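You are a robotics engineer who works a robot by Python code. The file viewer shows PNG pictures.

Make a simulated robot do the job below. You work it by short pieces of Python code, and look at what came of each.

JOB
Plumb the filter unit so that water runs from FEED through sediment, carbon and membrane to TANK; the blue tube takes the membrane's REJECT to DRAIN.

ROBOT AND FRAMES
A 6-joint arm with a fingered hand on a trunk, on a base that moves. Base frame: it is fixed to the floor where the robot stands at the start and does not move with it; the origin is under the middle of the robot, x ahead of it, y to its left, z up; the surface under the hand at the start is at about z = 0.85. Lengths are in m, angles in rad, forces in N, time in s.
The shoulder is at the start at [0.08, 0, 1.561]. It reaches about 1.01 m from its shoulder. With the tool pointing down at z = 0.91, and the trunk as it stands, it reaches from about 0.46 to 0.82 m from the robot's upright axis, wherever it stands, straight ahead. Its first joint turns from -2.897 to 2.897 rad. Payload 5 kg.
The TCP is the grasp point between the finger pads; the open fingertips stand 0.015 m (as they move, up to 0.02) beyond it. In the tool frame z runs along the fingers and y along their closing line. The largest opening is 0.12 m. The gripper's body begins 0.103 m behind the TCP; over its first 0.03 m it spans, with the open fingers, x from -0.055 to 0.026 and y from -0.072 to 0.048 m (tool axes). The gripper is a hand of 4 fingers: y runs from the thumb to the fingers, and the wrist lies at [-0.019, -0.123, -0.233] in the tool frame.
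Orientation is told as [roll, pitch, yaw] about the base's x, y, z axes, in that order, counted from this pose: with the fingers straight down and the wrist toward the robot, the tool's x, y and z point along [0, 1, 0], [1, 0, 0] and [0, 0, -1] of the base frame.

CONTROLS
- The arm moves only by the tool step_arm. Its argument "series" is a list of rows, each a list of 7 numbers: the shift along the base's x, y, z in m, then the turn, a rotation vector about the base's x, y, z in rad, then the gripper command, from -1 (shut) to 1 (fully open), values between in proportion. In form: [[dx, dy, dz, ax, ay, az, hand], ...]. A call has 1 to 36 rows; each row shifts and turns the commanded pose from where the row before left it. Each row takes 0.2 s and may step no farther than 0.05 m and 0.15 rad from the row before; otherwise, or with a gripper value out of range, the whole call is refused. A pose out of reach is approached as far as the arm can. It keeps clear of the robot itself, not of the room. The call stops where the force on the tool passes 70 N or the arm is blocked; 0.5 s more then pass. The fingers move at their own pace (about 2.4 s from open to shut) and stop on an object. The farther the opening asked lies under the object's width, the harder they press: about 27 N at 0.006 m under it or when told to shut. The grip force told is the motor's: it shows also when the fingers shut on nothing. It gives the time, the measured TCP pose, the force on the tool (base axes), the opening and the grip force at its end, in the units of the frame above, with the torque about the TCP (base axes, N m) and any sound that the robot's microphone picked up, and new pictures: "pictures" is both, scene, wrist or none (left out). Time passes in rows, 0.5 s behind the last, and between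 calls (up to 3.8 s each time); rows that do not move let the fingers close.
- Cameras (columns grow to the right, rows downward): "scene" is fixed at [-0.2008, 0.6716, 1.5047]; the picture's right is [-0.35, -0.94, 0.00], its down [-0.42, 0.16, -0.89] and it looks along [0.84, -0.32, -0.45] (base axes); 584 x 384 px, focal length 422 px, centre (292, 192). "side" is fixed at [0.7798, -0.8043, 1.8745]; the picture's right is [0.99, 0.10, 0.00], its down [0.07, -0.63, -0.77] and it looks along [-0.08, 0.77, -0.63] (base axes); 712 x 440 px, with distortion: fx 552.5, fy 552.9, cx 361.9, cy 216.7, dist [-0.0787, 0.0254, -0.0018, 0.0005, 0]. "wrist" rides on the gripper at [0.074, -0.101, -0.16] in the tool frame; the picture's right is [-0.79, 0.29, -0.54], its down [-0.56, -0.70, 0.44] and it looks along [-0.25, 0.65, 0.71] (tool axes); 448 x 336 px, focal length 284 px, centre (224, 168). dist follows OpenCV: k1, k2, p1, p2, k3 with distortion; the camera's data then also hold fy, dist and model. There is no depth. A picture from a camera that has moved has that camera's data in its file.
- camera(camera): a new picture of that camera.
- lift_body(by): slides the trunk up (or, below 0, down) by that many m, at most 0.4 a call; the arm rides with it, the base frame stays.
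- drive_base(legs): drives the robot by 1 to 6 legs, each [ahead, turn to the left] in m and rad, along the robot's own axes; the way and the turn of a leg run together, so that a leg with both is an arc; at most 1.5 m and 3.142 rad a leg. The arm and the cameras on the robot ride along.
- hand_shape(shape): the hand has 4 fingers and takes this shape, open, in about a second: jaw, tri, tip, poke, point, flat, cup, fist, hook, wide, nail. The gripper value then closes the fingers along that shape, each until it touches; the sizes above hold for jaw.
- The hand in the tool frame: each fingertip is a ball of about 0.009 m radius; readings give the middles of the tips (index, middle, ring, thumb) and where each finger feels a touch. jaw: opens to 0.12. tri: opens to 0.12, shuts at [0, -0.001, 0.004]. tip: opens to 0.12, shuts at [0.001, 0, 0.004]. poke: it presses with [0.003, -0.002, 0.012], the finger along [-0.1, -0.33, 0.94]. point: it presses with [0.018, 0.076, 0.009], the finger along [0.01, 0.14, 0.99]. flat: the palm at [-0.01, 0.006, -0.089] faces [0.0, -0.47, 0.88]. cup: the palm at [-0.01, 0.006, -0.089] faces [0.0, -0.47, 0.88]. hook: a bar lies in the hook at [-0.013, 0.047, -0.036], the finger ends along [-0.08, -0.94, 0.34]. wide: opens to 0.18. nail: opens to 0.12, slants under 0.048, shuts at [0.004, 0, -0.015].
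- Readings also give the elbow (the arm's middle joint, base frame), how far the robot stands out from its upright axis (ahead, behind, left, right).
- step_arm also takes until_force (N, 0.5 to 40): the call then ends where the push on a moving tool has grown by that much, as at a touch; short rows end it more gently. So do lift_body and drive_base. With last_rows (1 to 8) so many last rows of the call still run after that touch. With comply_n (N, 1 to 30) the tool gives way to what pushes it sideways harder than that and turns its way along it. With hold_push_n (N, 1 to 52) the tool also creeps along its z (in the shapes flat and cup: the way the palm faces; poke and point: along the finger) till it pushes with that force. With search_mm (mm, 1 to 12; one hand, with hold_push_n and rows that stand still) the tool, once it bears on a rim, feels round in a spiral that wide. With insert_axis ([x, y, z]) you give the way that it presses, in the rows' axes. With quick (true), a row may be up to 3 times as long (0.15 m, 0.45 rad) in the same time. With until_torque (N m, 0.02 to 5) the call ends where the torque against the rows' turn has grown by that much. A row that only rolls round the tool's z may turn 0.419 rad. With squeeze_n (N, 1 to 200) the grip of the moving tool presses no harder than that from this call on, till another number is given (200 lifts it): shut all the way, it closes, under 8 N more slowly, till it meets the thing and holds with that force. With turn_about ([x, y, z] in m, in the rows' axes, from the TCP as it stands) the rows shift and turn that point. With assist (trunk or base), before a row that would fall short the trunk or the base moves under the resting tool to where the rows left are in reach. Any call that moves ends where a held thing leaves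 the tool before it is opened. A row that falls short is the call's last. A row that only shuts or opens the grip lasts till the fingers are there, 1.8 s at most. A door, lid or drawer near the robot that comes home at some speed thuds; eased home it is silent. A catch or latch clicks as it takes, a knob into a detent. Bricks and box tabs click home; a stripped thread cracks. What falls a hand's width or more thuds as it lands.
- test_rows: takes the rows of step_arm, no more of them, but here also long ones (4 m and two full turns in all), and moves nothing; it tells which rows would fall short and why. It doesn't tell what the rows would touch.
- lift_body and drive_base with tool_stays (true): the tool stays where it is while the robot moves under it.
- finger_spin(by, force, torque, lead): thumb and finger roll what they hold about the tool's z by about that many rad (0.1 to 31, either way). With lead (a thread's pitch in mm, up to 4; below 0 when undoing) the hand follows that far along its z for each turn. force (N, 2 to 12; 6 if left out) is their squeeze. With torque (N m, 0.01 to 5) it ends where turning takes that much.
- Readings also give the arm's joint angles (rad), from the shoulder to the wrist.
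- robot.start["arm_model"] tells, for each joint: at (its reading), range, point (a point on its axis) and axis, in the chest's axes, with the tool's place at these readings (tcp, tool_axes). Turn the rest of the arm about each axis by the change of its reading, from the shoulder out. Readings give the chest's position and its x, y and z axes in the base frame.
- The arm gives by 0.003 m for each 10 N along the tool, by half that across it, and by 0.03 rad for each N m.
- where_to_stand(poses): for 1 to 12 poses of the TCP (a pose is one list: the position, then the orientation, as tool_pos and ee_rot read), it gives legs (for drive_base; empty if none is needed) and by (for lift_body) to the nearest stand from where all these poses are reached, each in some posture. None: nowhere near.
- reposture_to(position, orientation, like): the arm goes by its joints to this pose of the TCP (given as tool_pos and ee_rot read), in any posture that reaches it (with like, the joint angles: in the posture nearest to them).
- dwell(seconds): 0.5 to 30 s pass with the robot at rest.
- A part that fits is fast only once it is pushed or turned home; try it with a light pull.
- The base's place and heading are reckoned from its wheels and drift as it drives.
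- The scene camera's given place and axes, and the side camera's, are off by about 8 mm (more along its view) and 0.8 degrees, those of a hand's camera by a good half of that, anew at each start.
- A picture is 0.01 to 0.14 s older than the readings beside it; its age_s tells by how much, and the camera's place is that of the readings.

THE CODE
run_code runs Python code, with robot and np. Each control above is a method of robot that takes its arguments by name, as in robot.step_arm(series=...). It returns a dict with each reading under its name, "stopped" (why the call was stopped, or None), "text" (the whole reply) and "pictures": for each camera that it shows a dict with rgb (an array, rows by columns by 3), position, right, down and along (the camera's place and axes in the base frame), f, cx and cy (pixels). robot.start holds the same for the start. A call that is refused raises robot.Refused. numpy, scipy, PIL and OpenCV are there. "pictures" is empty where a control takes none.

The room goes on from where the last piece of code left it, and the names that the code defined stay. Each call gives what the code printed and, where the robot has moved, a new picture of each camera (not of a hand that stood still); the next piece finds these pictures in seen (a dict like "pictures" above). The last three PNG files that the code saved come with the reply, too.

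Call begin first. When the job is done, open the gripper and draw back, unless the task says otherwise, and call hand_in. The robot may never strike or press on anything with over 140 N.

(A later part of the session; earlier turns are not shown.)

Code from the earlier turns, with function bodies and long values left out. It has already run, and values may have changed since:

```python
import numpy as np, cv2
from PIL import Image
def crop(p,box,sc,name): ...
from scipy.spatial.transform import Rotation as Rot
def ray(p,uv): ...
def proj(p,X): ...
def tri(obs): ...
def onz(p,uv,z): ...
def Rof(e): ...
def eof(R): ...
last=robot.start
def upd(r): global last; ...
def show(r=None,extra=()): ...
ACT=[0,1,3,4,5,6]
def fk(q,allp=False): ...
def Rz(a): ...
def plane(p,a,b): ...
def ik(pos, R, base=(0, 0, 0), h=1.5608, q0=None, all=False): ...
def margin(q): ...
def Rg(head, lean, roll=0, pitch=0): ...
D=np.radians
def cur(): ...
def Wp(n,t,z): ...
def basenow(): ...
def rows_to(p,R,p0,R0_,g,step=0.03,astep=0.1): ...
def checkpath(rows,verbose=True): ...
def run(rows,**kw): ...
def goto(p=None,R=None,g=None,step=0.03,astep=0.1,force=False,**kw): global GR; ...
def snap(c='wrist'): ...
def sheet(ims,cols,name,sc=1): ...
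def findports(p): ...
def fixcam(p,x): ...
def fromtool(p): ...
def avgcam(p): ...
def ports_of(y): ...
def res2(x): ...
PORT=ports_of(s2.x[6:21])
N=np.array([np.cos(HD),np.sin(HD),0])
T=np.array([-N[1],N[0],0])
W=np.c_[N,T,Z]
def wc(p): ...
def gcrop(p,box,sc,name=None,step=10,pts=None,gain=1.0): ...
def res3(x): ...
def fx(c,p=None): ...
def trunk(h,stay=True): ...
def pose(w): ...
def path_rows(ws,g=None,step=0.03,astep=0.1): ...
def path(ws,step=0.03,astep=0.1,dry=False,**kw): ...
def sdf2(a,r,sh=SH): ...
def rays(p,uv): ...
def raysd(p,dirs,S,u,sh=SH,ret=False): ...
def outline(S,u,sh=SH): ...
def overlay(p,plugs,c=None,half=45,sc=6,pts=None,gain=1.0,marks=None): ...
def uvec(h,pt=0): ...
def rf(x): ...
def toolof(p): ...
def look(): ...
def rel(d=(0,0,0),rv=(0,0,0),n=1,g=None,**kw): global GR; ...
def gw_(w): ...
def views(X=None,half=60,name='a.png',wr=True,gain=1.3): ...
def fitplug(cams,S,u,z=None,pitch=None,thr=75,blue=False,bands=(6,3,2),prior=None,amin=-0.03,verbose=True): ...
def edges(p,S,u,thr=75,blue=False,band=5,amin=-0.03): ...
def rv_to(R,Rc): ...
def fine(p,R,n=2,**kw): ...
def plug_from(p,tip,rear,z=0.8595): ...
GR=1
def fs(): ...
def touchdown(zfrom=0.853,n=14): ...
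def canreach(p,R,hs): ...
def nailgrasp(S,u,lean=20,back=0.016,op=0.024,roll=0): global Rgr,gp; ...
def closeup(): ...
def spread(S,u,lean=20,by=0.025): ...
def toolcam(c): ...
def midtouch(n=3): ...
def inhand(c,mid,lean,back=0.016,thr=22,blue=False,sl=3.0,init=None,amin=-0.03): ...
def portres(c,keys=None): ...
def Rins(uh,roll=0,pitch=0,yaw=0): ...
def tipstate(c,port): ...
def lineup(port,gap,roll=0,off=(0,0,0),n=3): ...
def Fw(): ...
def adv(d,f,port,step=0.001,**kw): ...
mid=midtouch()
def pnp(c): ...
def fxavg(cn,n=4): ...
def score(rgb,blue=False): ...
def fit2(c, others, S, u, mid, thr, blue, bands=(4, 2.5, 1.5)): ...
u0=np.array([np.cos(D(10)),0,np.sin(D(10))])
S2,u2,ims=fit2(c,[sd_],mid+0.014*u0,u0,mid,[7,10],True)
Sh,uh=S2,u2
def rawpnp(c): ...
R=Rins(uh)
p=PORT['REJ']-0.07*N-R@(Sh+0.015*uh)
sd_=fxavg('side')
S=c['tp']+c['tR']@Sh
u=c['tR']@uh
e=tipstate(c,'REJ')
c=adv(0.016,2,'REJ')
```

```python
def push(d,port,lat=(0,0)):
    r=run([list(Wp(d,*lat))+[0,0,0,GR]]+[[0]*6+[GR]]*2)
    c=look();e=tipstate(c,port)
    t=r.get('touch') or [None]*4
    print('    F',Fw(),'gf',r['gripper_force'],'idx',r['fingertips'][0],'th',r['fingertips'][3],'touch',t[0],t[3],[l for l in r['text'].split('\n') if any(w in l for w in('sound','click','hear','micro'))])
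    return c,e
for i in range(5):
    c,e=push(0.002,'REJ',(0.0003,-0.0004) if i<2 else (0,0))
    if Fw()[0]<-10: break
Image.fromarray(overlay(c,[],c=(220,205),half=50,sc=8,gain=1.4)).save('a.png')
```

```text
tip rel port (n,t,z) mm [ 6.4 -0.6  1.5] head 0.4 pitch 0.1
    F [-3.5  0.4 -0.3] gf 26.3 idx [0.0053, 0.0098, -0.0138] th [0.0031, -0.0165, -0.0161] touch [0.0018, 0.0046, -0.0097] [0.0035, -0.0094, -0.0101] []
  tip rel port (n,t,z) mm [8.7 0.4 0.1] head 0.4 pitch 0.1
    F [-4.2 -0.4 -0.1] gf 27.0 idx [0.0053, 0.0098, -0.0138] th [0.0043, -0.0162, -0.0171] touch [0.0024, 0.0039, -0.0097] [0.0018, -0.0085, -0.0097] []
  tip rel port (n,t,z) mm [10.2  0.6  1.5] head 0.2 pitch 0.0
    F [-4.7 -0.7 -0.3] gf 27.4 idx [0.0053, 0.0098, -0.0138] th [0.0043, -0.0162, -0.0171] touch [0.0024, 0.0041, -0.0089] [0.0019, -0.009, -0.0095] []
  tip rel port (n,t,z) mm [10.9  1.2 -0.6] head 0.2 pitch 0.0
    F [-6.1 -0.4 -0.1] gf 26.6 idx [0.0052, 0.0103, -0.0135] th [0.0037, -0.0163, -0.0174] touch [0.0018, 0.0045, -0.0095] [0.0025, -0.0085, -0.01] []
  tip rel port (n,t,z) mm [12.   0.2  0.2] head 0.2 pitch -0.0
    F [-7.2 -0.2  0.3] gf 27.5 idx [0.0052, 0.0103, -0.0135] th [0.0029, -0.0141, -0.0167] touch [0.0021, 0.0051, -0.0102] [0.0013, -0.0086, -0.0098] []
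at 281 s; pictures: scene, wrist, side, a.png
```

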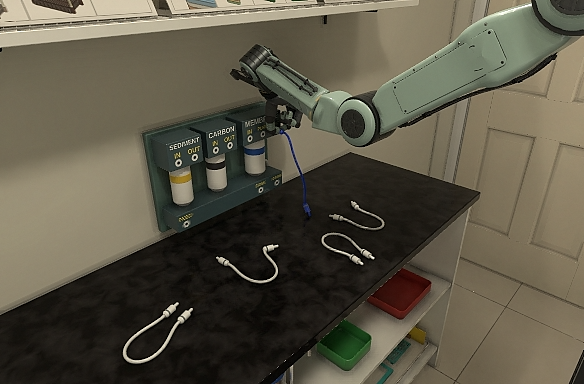

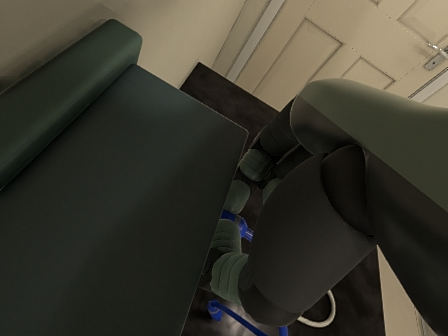

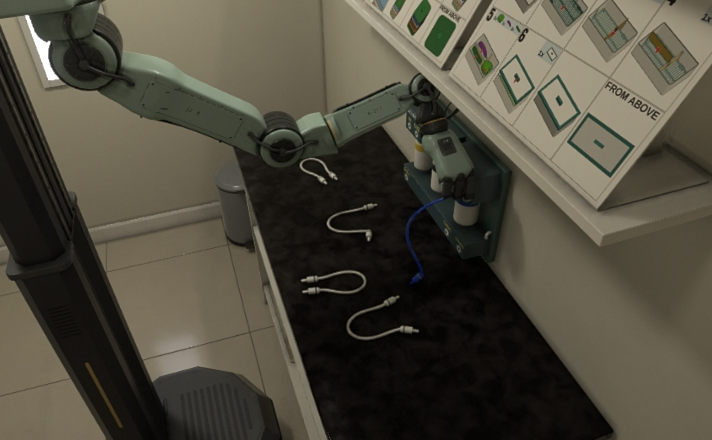

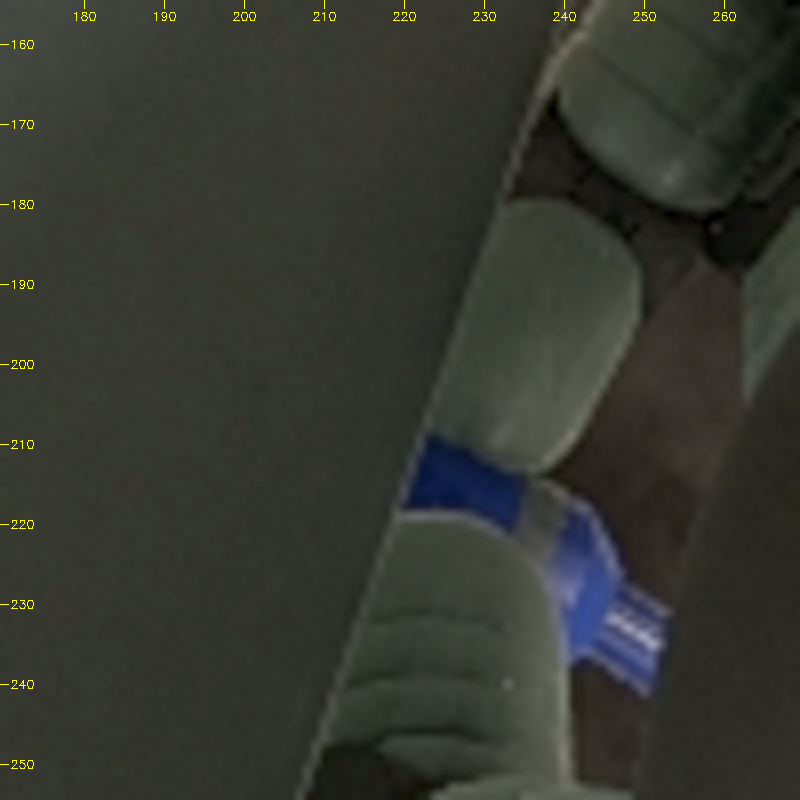

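```python
for i in range(6):
    c,e=push(0.0015,'REJ')
    if Fw()[0]<-15: break
print(last['text'])
Image.fromarray(overlay(c,[],c=(220,205),half=50,sc=8,gain=1.4)).save('a.png')
```

```text
tip rel port (n,t,z) mm [12.   0.3 -0.1] head 0.2 pitch 0.1
    F [-9.1 -0.2  0.6] gf 26.7 idx [0.0052, 0.0103, -0.0135] th [0.0029, -0.0141, -0.0167] touch [0.0021, 0.0045, -0.0094] [0.0014, -0.0088, -0.0097] []
  tip rel port (n,t,z) mm [12.1  0.  -0.8] head 0.2 pitch 0.1
    F [-10.2  -1.1   0.9] gf 27.1 idx [0.0052, 0.0103, -0.0135] th [0.0013, -0.015, -0.0168] touch [0.0036, 0.0048, -0.0104] [0.0019, -0.0087, -0.01] []
  tip rel port (n,t,z) mm [13.9 -0.2  0.2] head 0.2 pitch 0.1
    F [-12.9  -0.2   0.2] gf 26.5 idx [0.0052, 0.0103, -0.0135] th [0.0013, -0.015, -0.0168] touch [0.0031, 0.0048, -0.0096] [0.0012, -0.0086, -0.0102] []
  tip rel port (n,t,z) mm [16.5  0.1  0.1] head 0.2 pitch 0.1
    F [-11.9   0.9  -0.3] gf 26.8 idx [0.0054, 0.0108, -0.0138] th [0.0013, -0.015, -0.0168] touch [0.0021, 0.0043, -0.0101] [0.0002, -0.0098, -0.01] []
  tip rel port (n,t,z) mm [18.9 -1.   0.5] head 0.2 pitch 0.1
    F [-11.    0.6   0.2] gf 26.7 idx [0.0054, 0.0108, -0.0138] th [0.0013, -0.015, -0.0168] touch [0.0031, 0.0049, -0.0105] [0.0008, -0.0091, -0.0102] ['heard: snap']
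  tip rel port (n,t,z) mm [19.1 -0.9  0.4] head 0.2 pitch 0.1
    F [-15.2   1.2  -0.3] gf 27.0 idx [0.0054, 0.0108, -0.0138] th [0.0013, -0.015, -0.0168] touch [0.0029, 0.0048, -0.0099] [0.0009, -0.0095, -0.011] []
time: 284.8
tool_pos: [0.9111, 0.2549, 1.0902]
ee_rot: [0.133, -0.008, -1.161]
wrist_force: [-13.9, -4.9, -0.2]
mean force: [-14.32, -5.32, -0.32]
torque: [0.09, -0.19, 0.04]
width: 0.0043
gripper_force: 27.0
shape: nail
fingertips: [[0.0054, 0.0108, -0.0138], [-0.0113, -0.0026, -0.0693], [-0.0329, -0.0037, -0.0771], [0.0013, -0.015, -0.0168]]
touch: [[0.0029, 0.0048, -0.0099], -, -, [0.0009, -0.0095, -0.011]]
joint angles: [0.038, 0.852, 0.0, 0.997, -0.656, -1.679, 1.468]
elbow: [0.506, 0.2197, 1.2592]
joints allow a turn about the tool's z of: [0.349, -2.793]
trunk travel left (down, up): [-0.778, 0.062]
robot x, y, heading: [0.1188, 0.063, 0.433]
stands out: [0.863, 0.296, 0.338, 0.338]
chest position: [0.1229, 0.0579, 1.4985]
chest axes: [[0.9074, 0.4203, 0.0022], [-0.4203, 0.9074, 0.0], [-0.002, -0.0009, 1.0]]
at 285 s; pictures: scene, wrist, side, a.png
```

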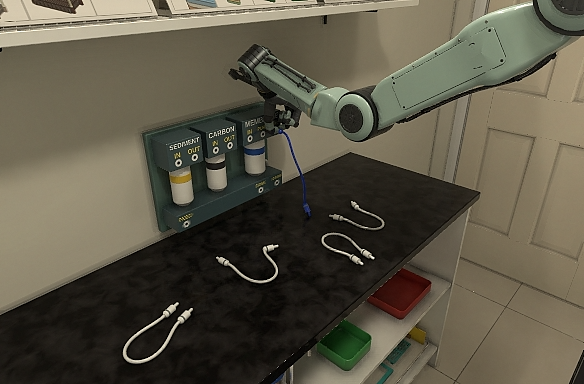

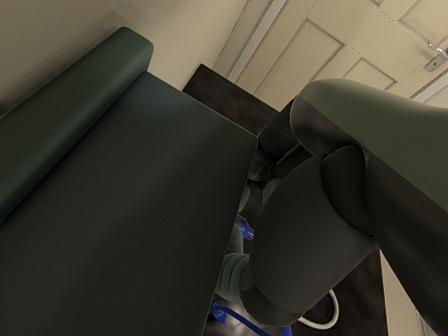

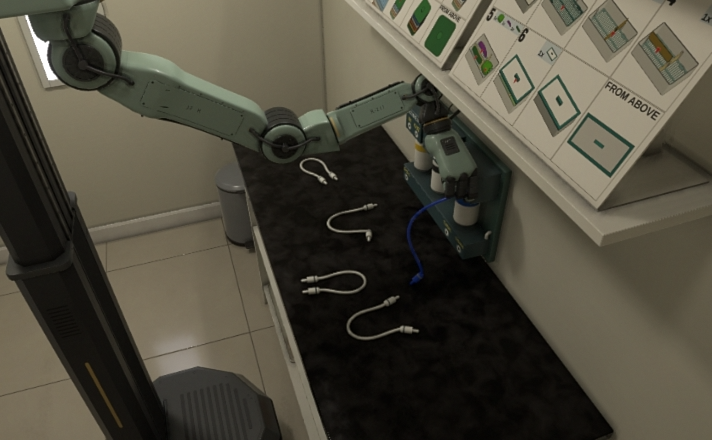

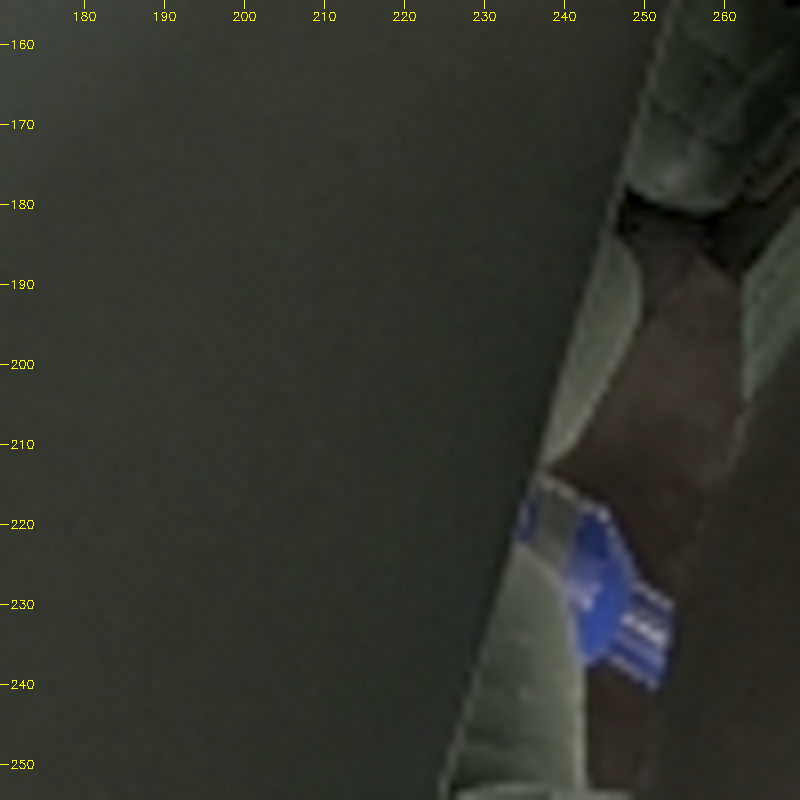

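```python
def pulltest(port,f=4.0):
    for i in range(10):
        F=Fw()[0]
        c,e=push(-0.003 if F<-6 else -0.0015,port)
        if Fw()[0]>f: print('HOLDS');break
    else: print('NO HOLD');return False
    c,e=push(0.0018,port);return True
ok=pulltest('REJ')
```

```text
tip rel port (n,t,z) mm [18.8 -0.8  0.5] head 0.3 pitch 0.1
    F [-9.4  0.7 -0.1] gf 26.6 idx [0.0054, 0.0108, -0.0138] th [0.0013, -0.015, -0.0168] touch [0.0026, 0.0052, -0.0106] [0.0014, -0.0095, -0.0104] []
  tip rel port (n,t,z) mm [17.3  0.1  0.4] head 0.4 pitch 0.1
    F [-2.3  0.2 -0.6] gf 27.2 idx [0.0054, 0.0108, -0.0138] th [0.0031, -0.0149, -0.0169] touch [0.0027, 0.004, -0.01] [0.002, -0.0094, -0.0099] []
  tip rel port (n,t,z) mm [15.7  0.6  0.1] head 0.4 pitch 0.0
    F [0.9 0.8 0.1] gf 23.0 idx [0.0054, 0.0108, -0.0138] th [0.0038, -0.0162, -0.0159] touch [0.0033, 0.0047, -0.0097] [0.0027, -0.009, -0.011] []
  tip rel port (n,t,z) mm [15.   1.6 -0.4] head 0.5 pitch -0.0
    F [2.2 0.5 0.8] gf 26.9 idx [0.0054, 0.0108, -0.0138] th [0.0045, -0.0165, -0.0155] touch [0.0023, 0.0039, -0.0096] [0.0027, -0.0087, -0.0102] []
  tip rel port (n,t,z) mm [14.8  0.5  0.3] head 0.2 pitch 0.0
    F [ 3.7  0.  -0.1] gf 27.5 idx [0.0054, 0.0108, -0.0138] th [0.0045, -0.0165, -0.0155] touch [0.002, 0.005, -0.0096] [0.0029, -0.0086, -0.0096] []
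  tip rel port (n,t,z) mm [14.8  0.6 -0.2] head 0.1 pitch 0.0
    F [6.8 0.6 0.7] gf 26.9 idx [0.0062, 0.0099, -0.0147] th [0.0045, -0.0165, -0.0155] touch [0.0018, 0.0049, -0.0088] [0.0026, -0.0088, -0.0105] []
HOLDS
  tip rel port (n,t,z) mm [14.9  0.5 -0.2] head 0.1 pitch -0.1
    F [ 2.4  1.3 -1. ] gf 27.1 idx [0.0051, 0.0096, -0.0138] th [0.0045, -0.0165, -0.0155] touch [0.0024, 0.0042, -0.0092] [0.0026, -0.0092, -0.0098] []
at 291 s; pictures: scene, wrist, side
```

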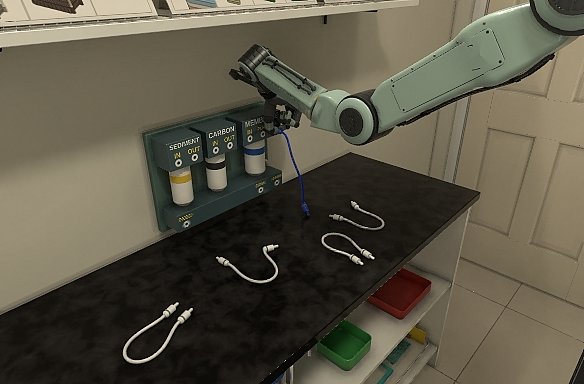

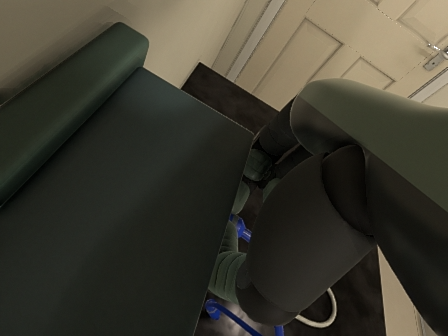

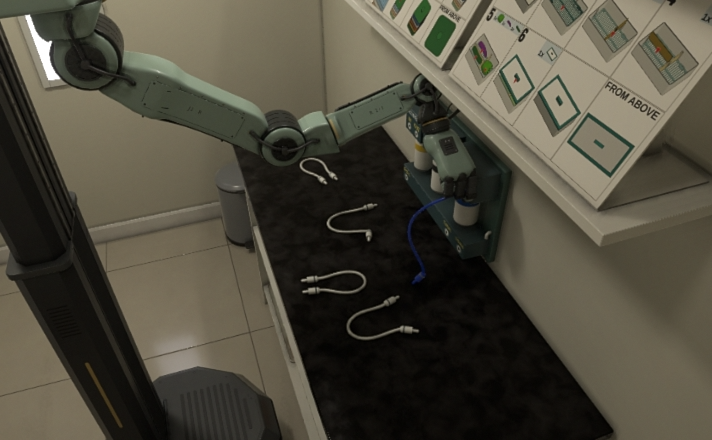

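```python
def release(op=0.028,up=0.018,back=0.11):
    rel(N*0.001)
    rel(n=2,g=gw_(op));fs()
    rel(Wp(-0.006,0,0));rel(Wp(-0.01,0,up),n=3,until_force=4)
    p,R=cur();goto(p-N*back,Rot.from_rotvec(-T*D(10)).as_matrix()@R,step=0.015)
release()
upd(robot.dwell(seconds=2))
c=look();Image.fromarray(overlay(c,[(PORT['REJ'],N)],half=60,sc=6,gain=1.4)).save('b.png')
views(Wp(0.88,-0.17,0.98),half=60,gain=1.6)
```

```text
gf 0.0 w 0.0292 idx [0.0043, 0.0224, -0.0148] th [0.0033, -0.0253, -0.0158] touch [None, None, None, None] F [-0.57, 0.41, 0.31]
  err [0.0009 0.     0.0026] 0.007
at 299 s; pictures: scene, wrist, side, b.png, a.png
```

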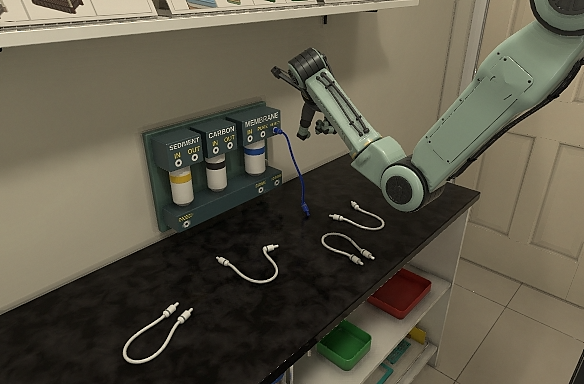

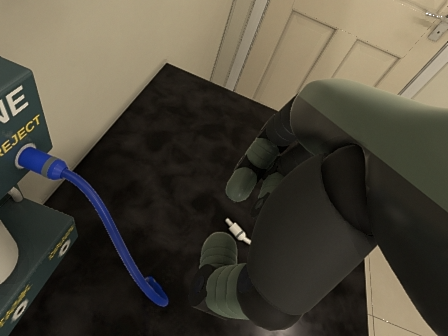

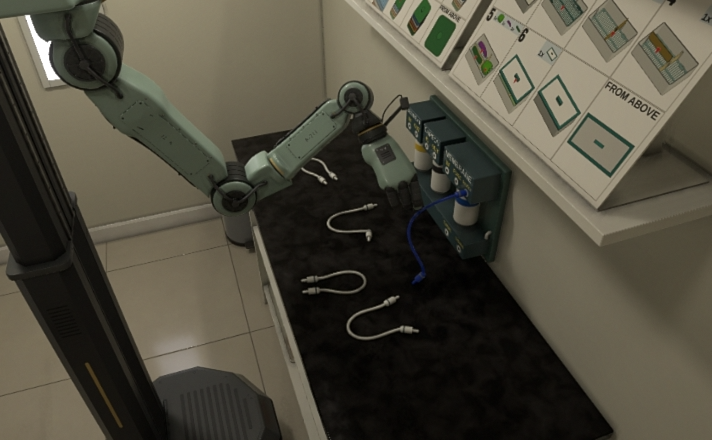

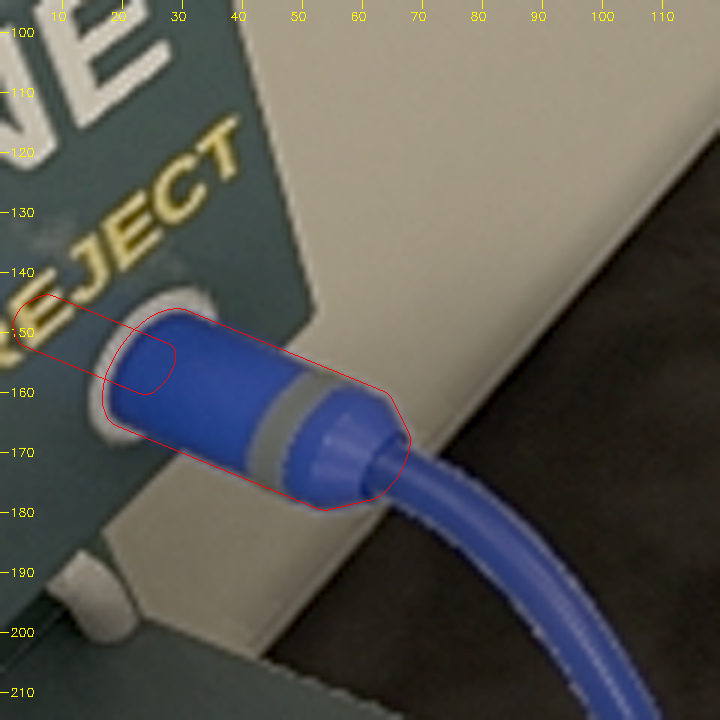

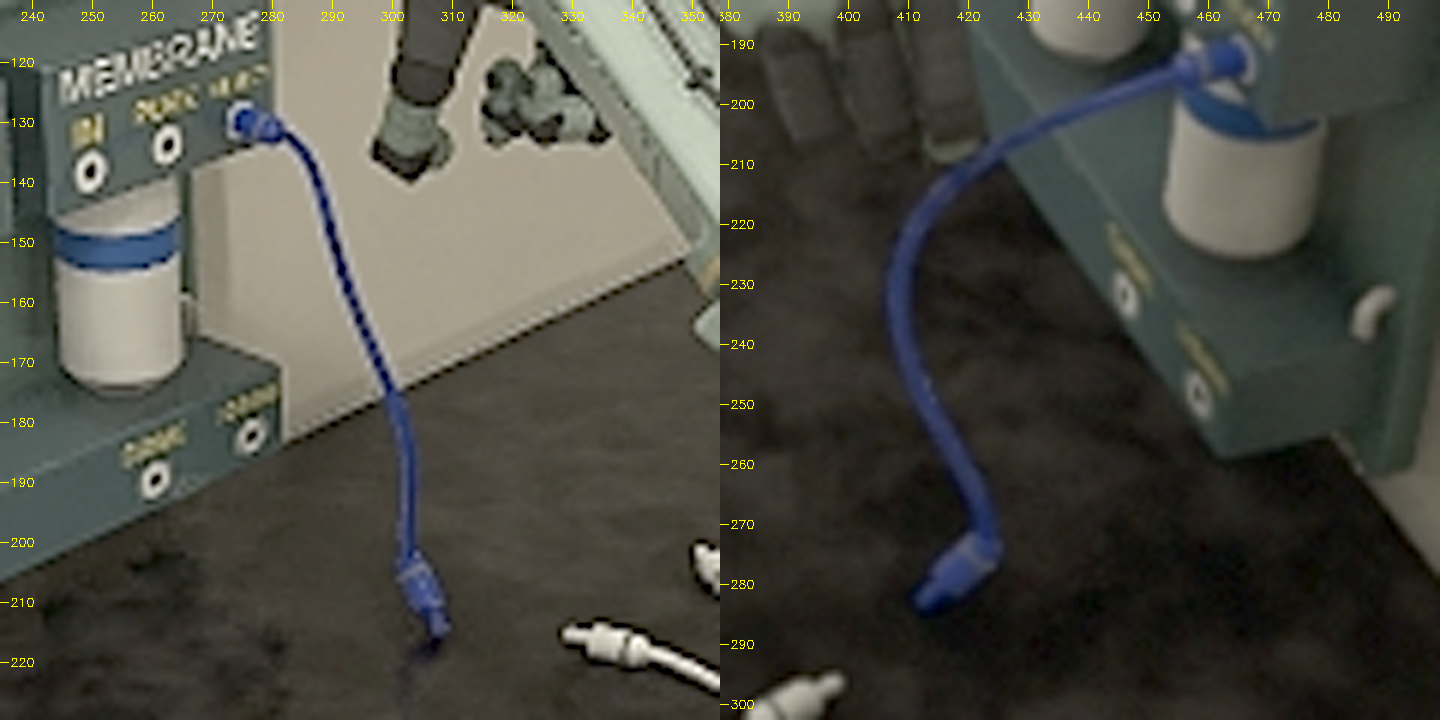

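```python
def plug_tri(a,b,tipa,tipb,topa,topb):
    X,e=tri([(a,np.array(tipa)),(b,np.array(tipb))]);Y,e2=tri([(a,np.array(topa)),(b,np.array(topb))])
    u=(X-Y)/np.linalg.norm(X-Y);print('tip',X@W,'top',Y@W,'len',np.linalg.norm(X-Y),e,e2);return (X+Y)/2+0.0065*u,u
sc_,sd_=fxavg('scene'),fxavg('side')
S,u=plug_tri(sc_,sd_,(308,215.3),(412,283.5),(302.7,203),(424,273.5))
S,u,E=fitplug([sc_,sd_],S,u,thr=[22,14],blue=True,bands=(2,1.5))
sheet([overlay(p,[(S,u)],pts=e,half=16,sc=18,gain=1.6) for p,e in zip((sc_,sd_),E)],2,'a.png')
tube=[tri([(sc_,np.array(a)),(sd_,np.array(b))]) for a,b in [((290,150),(423,209)),((296,166),(409,227)),((302,182),(410.5,246)),((302.5,193),(418,261))]]
for X,e in tube: print(X@W,e)
```

```text
tip [ 0.8186 -0.1594  0.8521] top [ 0.8467 -0.1652  0.8831] len 0.04225859368834507 [[0.2, 0.2], [0.2, -0.2]] [[-0.0, -0.0], [-0.0, 0.0]]
fit n [52, 65] rms 0.28 S [ 0.8276 -0.1611  0.8646] head 170.8 pitch -48.8
[ 0.8537 -0.1227  1.064 ] [[1.4, 1.5], [1.4, -2.1]]
[ 0.8239 -0.1208  1.0202] [[2.7, 2.7], [2.6, -3.7]]
[ 0.8204 -0.1382  0.9686] [[1.5, 1.4], [1.5, -2.0]]
[ 0.8347 -0.1538  0.9239] [[0.7, 0.7], [0.8, -1.0]]
at 299 s; pictures: a.png
```

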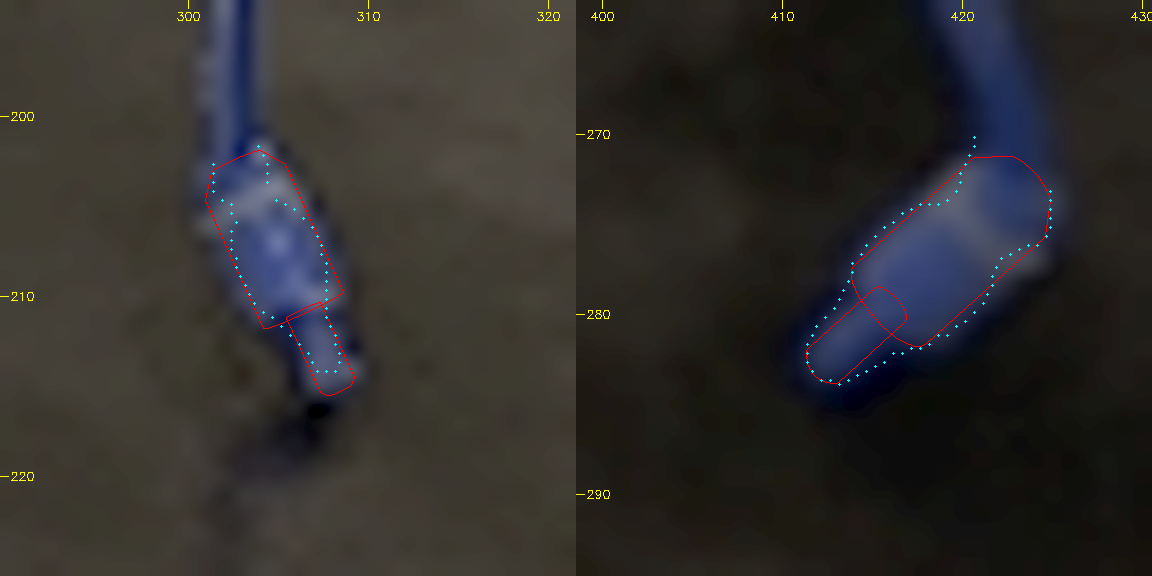

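```python
path([(0.76,-0.12,1.10,0,25)])
upd(robot.hand_shape(shape='tip'));GR=1
rel(g=gw_(0.032),squeeze_n=200);fs()
def seg(a,b,ra,rb,n=4): return [np.r_[np.array(a)*(1-s)+np.array(b)*s,ra*(1-s)+rb*s] for s in np.linspace(0,1,n)]
def handmodel(w=0.032,nail=False):
    o=w/2+0.009
    if nail:
        I=[(0.004,o,-0.015),(0.007,o+0.019,-0.027),(0.011,o+0.028,-0.05),(0.017,0.035,-0.09)];Th=[(0.003,-o,-0.016),(0.002,-o-0.026,-0.018),(0,-o-0.033,-0.05),(0,-0.045,-0.11)]
    else:
        I=[(0.001,o,0.004),(0.004,o+0.012,-0.016),(0.009,o*0.6+0.03,-0.042),(0.017,0.035,-0.09)];Th=[(0,-o,0.004),(0,-o-0.018,-0.016),(0,-o*0.6-0.035,-0.048),(0,-0.045,-0.11)]
    M=[(-0.012,-0.004,-0.056),(-0.012,0.014,-0.044),(-0.011,0.04,-0.045),(-0.010,0.035,-0.095)];Rn=[(-0.033,-0.008,-0.065),(-0.034,0.01,-0.05),(-0.036,0.036,-0.048),(-0.04,0.03,-0.095)]
    L=[];tag=[]
    for nm,F,rs in (('idx',I,(.0095,.011,.012,.013)),('th',Th,(.0105,.013,.015,.02)),('mid',M,(.009,.011,.012,.013)),('ring',Rn,(.009,.011,.012,.013))):
        for i in range(3): s=seg(F[i],F[i+1],rs[i],rs[i+1]);L+=s;tag+=[nm]*len(s)
    for x in (0.012,-0.014,-0.042): s=seg((x,0.028,-0.1),(x*0.7-0.006,-0.05,-0.142),.017,.02,5);L+=s;tag+=['palm']*5
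    s=seg((-0.019,-0.07,-0.163),(-0.019,-0.123,-0.233),.038,.052,4);L+=s;tag+=['wrist']*4
    s=seg((0.03,-0.09,-0.175),(0.079,-0.11,-0.171),.012,.024,3);L+=s;tag+=['cam']*3
    return np.array(L),np.array(tag)
def drawhand(p,c,HM,half=70,sc=5):
    cc=proj(p,c['tp']+c['tR']@[0,-0.03,-0.1]);H,Wd=p['rgb'].shape[:2]
    x0=int(np.clip(cc[0]-half,0,Wd-2*half));y0=int(np.clip(cc[1]-half,0,H-2*half))
    im=gcrop(p,(x0,y0,x0+2*half,y0+2*half),sc,gain=1.5)
    X=c['tp']+HM[:,:3]@c['tR'].T;uv=proj(p,X);dep=(X-p['position'])@p['along']
    for q,r,d in zip(uv,HM[:,3],dep): cv2.circle(im,tuple(np.round((q-[x0,y0]+.5)*sc).astype(int).tolist()),int(r/d*p['f']*sc),(255,0,0),1)
    return im
HM,TAG=handmodel();c=look()
sheet([drawhand(fx('scene'),c,HM,half=70,sc=6),drawhand(fx('side'),c,HM,half=70,sc=6)],2,'a.png')
```

```text
path margin 0.19 jump 0.11 q [-0.    0.26  2.01 -0.66 -1.78  1.41]
   gf 0.0 w 0.0299 idx [0.0022, 0.0132, 0.0018] th [0.0005, -0.0182, 0.0009] touch [None, None, None, None] F [-0.18, 0.23, 0.03]
at 303 s; pictures: scene, wrist, side, a.png
```

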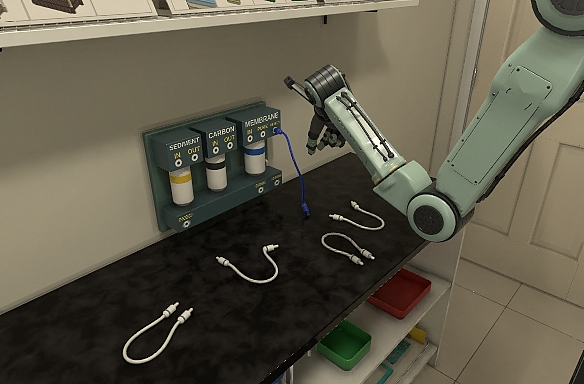

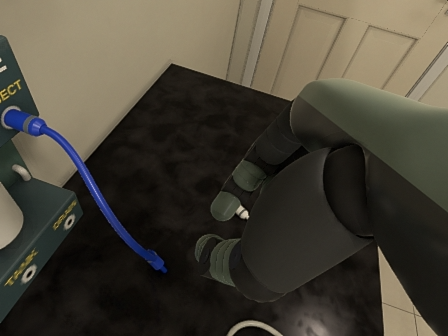

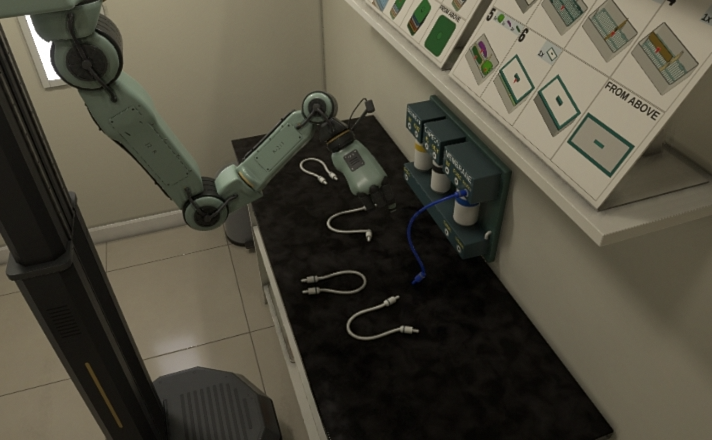

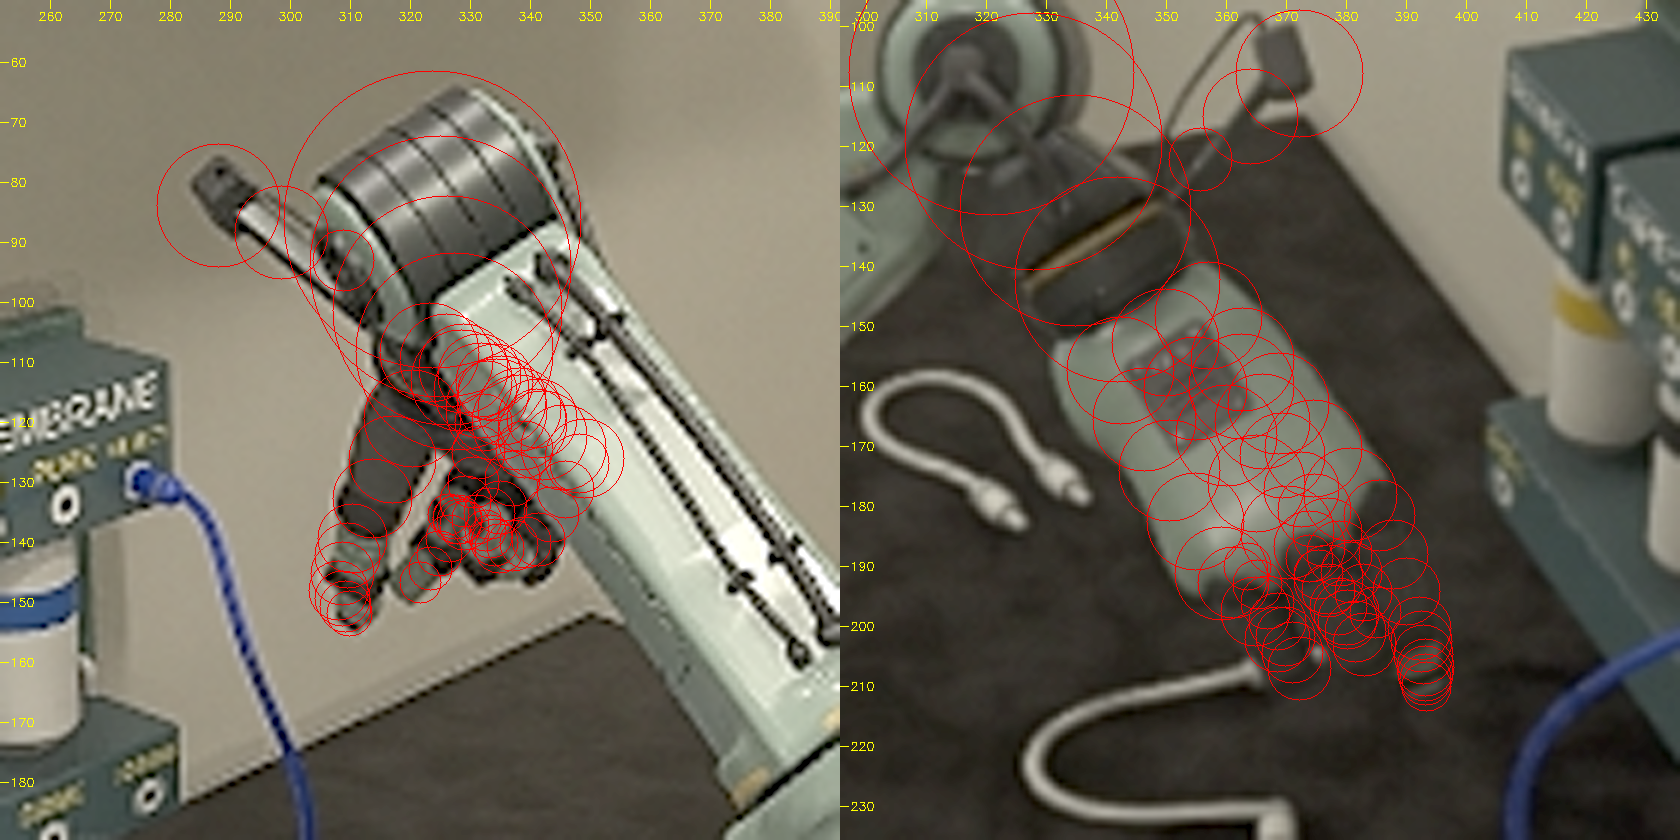

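```python
def dens(pl,n=120):
    pl=np.array(pl,float);s=np.r_[0,np.cumsum(np.linalg.norm(np.diff(pl,axis=0),axis=1))];t=np.linspace(0,s[-1],n)
    return np.c_[[np.interp(t,s,pl[:,i]) for i in range(pl.shape[1])]].T
def tube3d(a,pa,b,pb,n=14):
    A=dens(pa,n);B=dens(pb,150);out=[]
    for i,x in enumerate(A):
        o1,d1=ray(a,x);Db=rays(b,B);nn=np.cross(d1,Db);nn/=np.linalg.norm(nn,axis=1)[:,None]
        cost=np.abs(nn@(b['position']-o1))+0.01*np.abs(np.linspace(0,1,150)-i/(n-1))
        out.append(tri([(a,x),(b,B[cost.argmin()])])[0])
    return np.array(out)
TB=tube3d(sc_,[(281,131.5),(285,137),(288,146),(292,159),(297,169),(301,178),(302.7,188),(302.7,202)],sd_,[(454,195),(440,199.5),(425,207),(414,217),(409,228),(409,240),(413,252),(420,263),(423.5,273)])
print(TB@W)
BOX={'table':((0.49,-0.75,0.5),(1.1,0.72,0.851)),'wall':((1.035,-1,0),(1.3,1,2)),'bar':((0.945,-0.178,0.905),(1.04,0.215,0.96)),'heads':((0.945,-0.177,1.082),(1.04,0.215,1.158)),'bottles':((0.955,-0.13,0.95),(1.04,0.2,1.09)),'plate':((1.015,-0.2,0.89),(1.04,0.23,1.185)),'shelf':((0.77,-0.75,1.425),(1.1,0.8,1.9))}
def armpts(q,h):
    b,_=basenow();_,_,P_=fk(q,True);Rb=Rz(b[2]);P_=P_@Rb.T+[b[0],b[1],h]
    return np.array(seg(P_[3],P_[5],0.062,0.045,8)+seg(P_[1],P_[3],0.065,0.062,6))
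def clear(p,R,HM,TAG,q=None,h=None,tubes=(),skip=()):
    X=np.c_[p+HM[:,:3]@R.T,HM[:,3]];tg=list(TAG)
    if q is not None: A=armpts(q,h);X=np.vstack([X,A]);tg+=['arm']*len(A)
    Y=X[:,:3]@W;best=(9,'')
    for k,(lo,hi) in BOX.items():
        if k in skip: continue
        d=np.maximum(np.array(lo)-Y,Y-np.array(hi));d=np.linalg.norm(np.maximum(d,0),axis=1)+np.minimum(d.max(1),0)-X[:,3]
        if d.min()<best[0]: best=(d.min(),k+':'+tg[d.argmin()])
    bt=(9,'')
    for tb in tubes:
        d=np.linalg.norm(X[:,None,:3]-tb[None],axis=2).min(1)-X[:,3]-0.0033
        if d.min()<bt[0]: bt=(d.min(),tg[d.argmin()])
    return best,bt
def Rplug(u,lean,roll):
    hd=np.arctan2(u[1],u[0]);return Rg(hd,D(lean),D(roll),-np.arcsin(u[2]))
HM,TAG=handmodel(0.03);HM[TAG=='cam',3]*=0.8
PIN=np.array([0.001,-0.001,0.003])
def search(S,u,tubes,leans=(40,50,60,70),back=0.013,h=1.45,minc=0.003):
    out=[]
    for ln in leans:
        for ro in range(-180,180,15):
            R=Rplug(u,ln,ro);p=S-back*u-R@PIN
            Q=ik(p,R,basenow()[0],h,all=True)
            if not Q: continue
            q=Q[1];ce,ct=clear(p,R,HM,TAG,q,h,tubes)
            if ce[0]>minc and margin(q)>-0.15: print(ln,ro,'env %.3f %s'%ce,'tube %.3f %s'%ct,'marg %.2f'%margin(q),np.round(q[ACT],2),'z',np.round(R[:,2]@W,2))
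search(S,u,[dens(TB,60)])
```

```text
[[ 0.9166 -0.147   1.1019]
 [ 0.8995 -0.1421  1.0941]
 [ 0.8834 -0.1339  1.084 ]
 [ 0.8695 -0.1269  1.0724]
 [ 0.8567 -0.1201  1.0611]
 [ 0.8468 -0.1165  1.0479]
 [ 0.8358 -0.1145  1.0358]
 [ 0.8272 -0.1158  1.0221]
 [ 0.82   -0.1179  1.0072]
 [ 0.8173 -0.1244  0.9887]
 [ 0.8183 -0.1301  0.9679]
 [ 0.8237 -0.1389  0.9442]
 [ 0.8379 -0.1549  0.9139]
 [ 0.8447 -0.1629  0.8883]]
40 0 env 0.012 table:th tube -0.016 palm marg 0.47 [ 0.45  0.78  0.67  0.66 -1.53 -1.96] z [ 0.15 -0.02 -0.99]
40 15 env 0.009 table:idx tube -0.018 palm marg 0.51 [ 0.39  0.64  0.98  0.48 -1.5  -1.67] z [ 0.1  -0.22 -0.97]
40 30 env 0.005 table:idx tube -0.014 palm marg 0.57 [ 0.3   0.58  1.12  0.26 -1.44 -1.41] z [ 0.01 -0.39 -0.92]
50 15 env 0.009 table:idx tube 0.001 palm marg 0.51 [ 0.38  0.82  0.66  0.48 -1.5  -1.63] z [-0.06 -0.16 -0.99]
50 30 env 0.005 table:idx tube 0.004 palm marg 0.53 [ 0.32  0.72  0.88  0.29 -1.48 -1.35] z [-0.14 -0.3  -0.94]
60 30 env 0.005 table:idx tube 0.014 th marg 0.37 [ 0.34  0.95  0.41  0.33 -1.39 -1.34] z [-0.28 -0.21 -0.94]
at 303 s; pictures: none, as the robot has not moved
```

```python
def pathclear(rows,tubes=(),h=None,skip=(),HMT=None):
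    p,R=cur();b,h0=basenow();h=h or h0;q=np.array(last['joint angles']);be=(9,'');bt=(9,'');m=9
    hm,tg=HMT or (HM,TAG)
    for i,r in enumerate(rows):
        p=p+r[:3];R=Rot.from_rotvec(r[3:6]).as_matrix()@R;qn=ik(p,R,b,h,q)
        if qn is None: print('  unreachable row',i,p@W);return False
        if i>0 and np.abs(qn-q).max()>0.7: print('  jump row',i);return False
        q=qn;m=min(m,margin(q));ce,ct=clear(p,R,hm,tg,q,h,tubes,skip)
        if ce[0]<be[0]: be=(ce[0],ce[1]+'@%d'%i)
        if ct[0]<bt[0]: bt=(ct[0],ct[1]+'@%d'%i)
    print('  rows',len(rows),'env %.3f %s'%be,'tube %.3f %s'%bt,'margin %.2f'%m,np.round(q[ACT],2));return be[0]>0.002 and m>0
Rgr=Rplug(u,55,24);gp=S-0.013*u-Rgr@PIN
print(gp@W,Rgr.T@W)
TUB=[dens(TB,60)]
for app in ((0.02,-0.015,0.035),(0.03,-0.02,0.03),(0.01,-0.01,0.04)):
    pre=gp+Wp(*app)
    ws=[(0.74,-0.24,1.0,40,20),(0.76,-0.30,0.96,110,15),(pre+Wp(-0.01,-0.08,0.0),Rgr),(pre,Rgr),(gp,Rgr)]
    for h in (1.45,1.40): pathclear(path_rows(ws,step=0.015),TUB,h)
```

```text
[ 0.8379 -0.1615  0.8769] [[-0.8755  0.4793  0.0615]
 [ 0.4481  0.8529 -0.268 ]
 [-0.1809 -0.207  -0.9615]]
  unreachable row 31 [ 0.8382 -0.2613  0.9173]
  rows 42 env 0.006 table:idx@41 tube 0.007 idx@39 margin 0.06 [ 0.35  0.82  0.82  0.38 -1.63 -1.38]
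  unreachable row 30 [ 0.8362 -0.27    0.9187]
  unreachable row 31 [ 0.8471 -0.2657  0.9128]
  unreachable row 32 [ 0.8379 -0.2515  0.9169]
  rows 42 env 0.006 table:idx@41 tube 0.003 idx@37 margin 0.06 [ 0.35  0.82  0.82  0.38 -1.63 -1.38]
at 303 s; pictures: none, as the robot has not moved
```

```python
pre=gp+Wp(0.018,-0.016,0.035)
path([(0.75,-0.2,1.02,25,22),(0.74,-0.24,1.0,40,20)])
trunk(1.40)
ws=[(0.76,-0.30,0.96,110,15),(pre+Wp(-0.01,-0.08,0.0),Rgr),(pre,Rgr)]
rows=path_rows(ws,step=0.015)
if pathclear(rows,TUB): run(rows)
show(extra=['joint angles','fingertips'])
c=look();sc_,sd_=fxavg('scene'),fxavg('side')
sheet([overlay(c,[(S,u)],c=(210,220),half=70,sc=5,gain=1.6),overlay(sc_,[(S,u)],half=35,sc=10,gain=1.6)],2,'a.png')
```

```text
path margin 0.31 jump 0.14 q [ 0.52  0.15  1.86  0.05 -1.29  0.48]
  rows 28 env 0.017 bar:ring@27 tube 0.011 idx@27 margin 0.27 [ 0.36  0.91  0.73  0.38 -1.64 -1.39]
t 312.7 pos [0.8496, 0.199, 0.9133] rot [0.061, 0.268, 1.526] F [-0.3, -0.2, -1.0] T [0.0, 0.01, 0.01] w 0.0327 gf 0.1 stop None
   joint angles [0.365, 0.897, 0.0, 0.757, 0.384, -1.655, -1.396]
   fingertips [[0.0, 0.0247, 0.0046], [-0.0126, -0.0031, -0.0554], [-0.0325, -0.0078, -0.0662], [-0.0001, -0.0262, 0.0031]]
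at 313 s; pictures: scene, wrist, side, a.png
```

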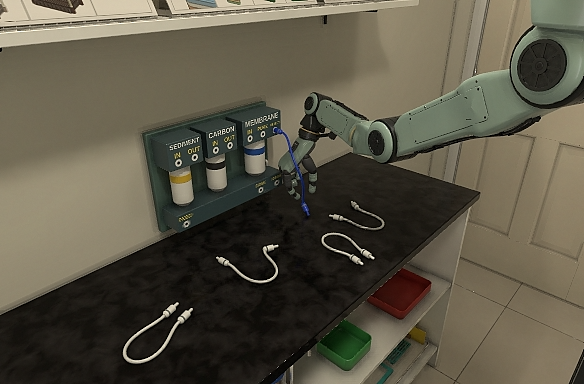

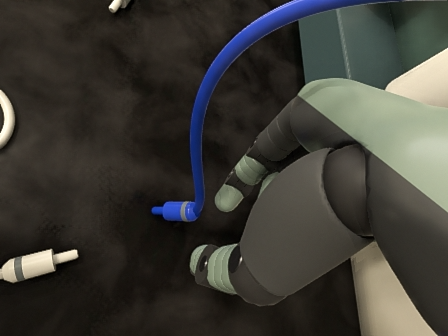

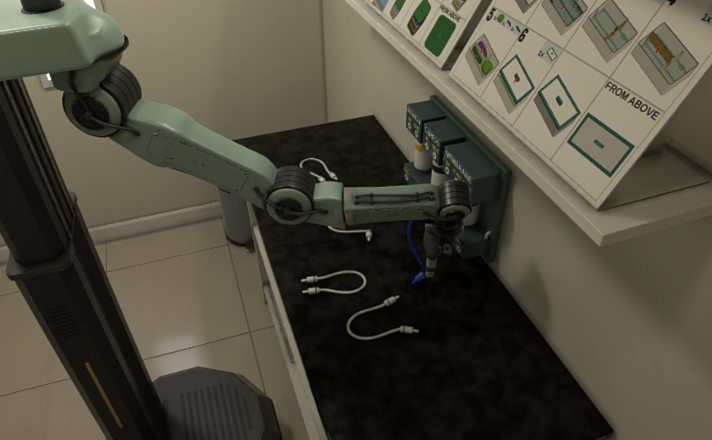

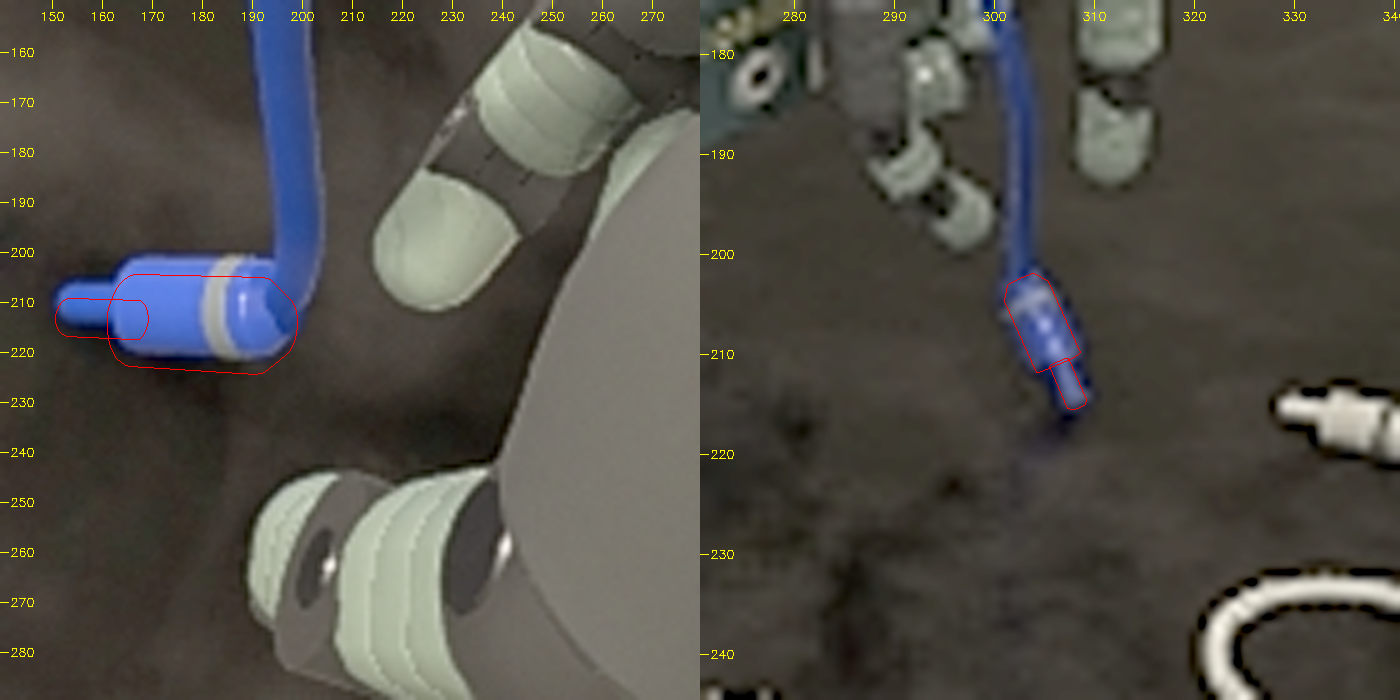

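```python
S,u,E=fitplug([c,sc_,sd_],S,u,thr=[35,22,14],blue=True,bands=(5,3,2),amin=-0.026)
print('tip',(S+0.015*u)@W)
Rgr=Rplug(u,55,24);gp=S-0.0135*u-Rgr@PIN
d=gp-c['tp'];rel(d*0.6,rv_to(Rgr,c['tR']),n=6,until_force=2)
c=look();S_,u_,E=fitplug([c,sc_,sd_],S,u,thr=[35,22,14],blue=True,bands=(3,2),amin=-0.026)
S,u=S_,u_;gp=S-0.0135*u-Rgr@PIN
rel(gp-c['tp'],n=6,until_force=2);fs()
c=look();print((c['tp']-gp)@W)
sc_=fx('scene')
sheet([overlay(c,[(S,u)],c=(210,220),half=50,sc=7,gain=1.6),overlay(sc_,[(S,u)],half=25,sc=14,gain=1.6)],2,'a.png')
```

```text
fit n [180, 51, 61] rms 0.35 S [ 0.8271 -0.1586  0.8667] head 171.5 pitch -48.2
tip [ 0.8172 -0.1571  0.8555]
fit n [200, 52, 63] rms 0.33 S [ 0.8275 -0.1596  0.8665] head 171.9 pitch -48.0
   gf 0.1 w 0.0327 idx [0.0, 0.0247, 0.0046] th [-0.0001, -0.0262, 0.0031] touch [None, None, None, None] F [0.1, -0.4, -0.2]
[ 0.0003 -0.0001  0.0006]
at 316 s; pictures: scene, wrist, side, a.png
```

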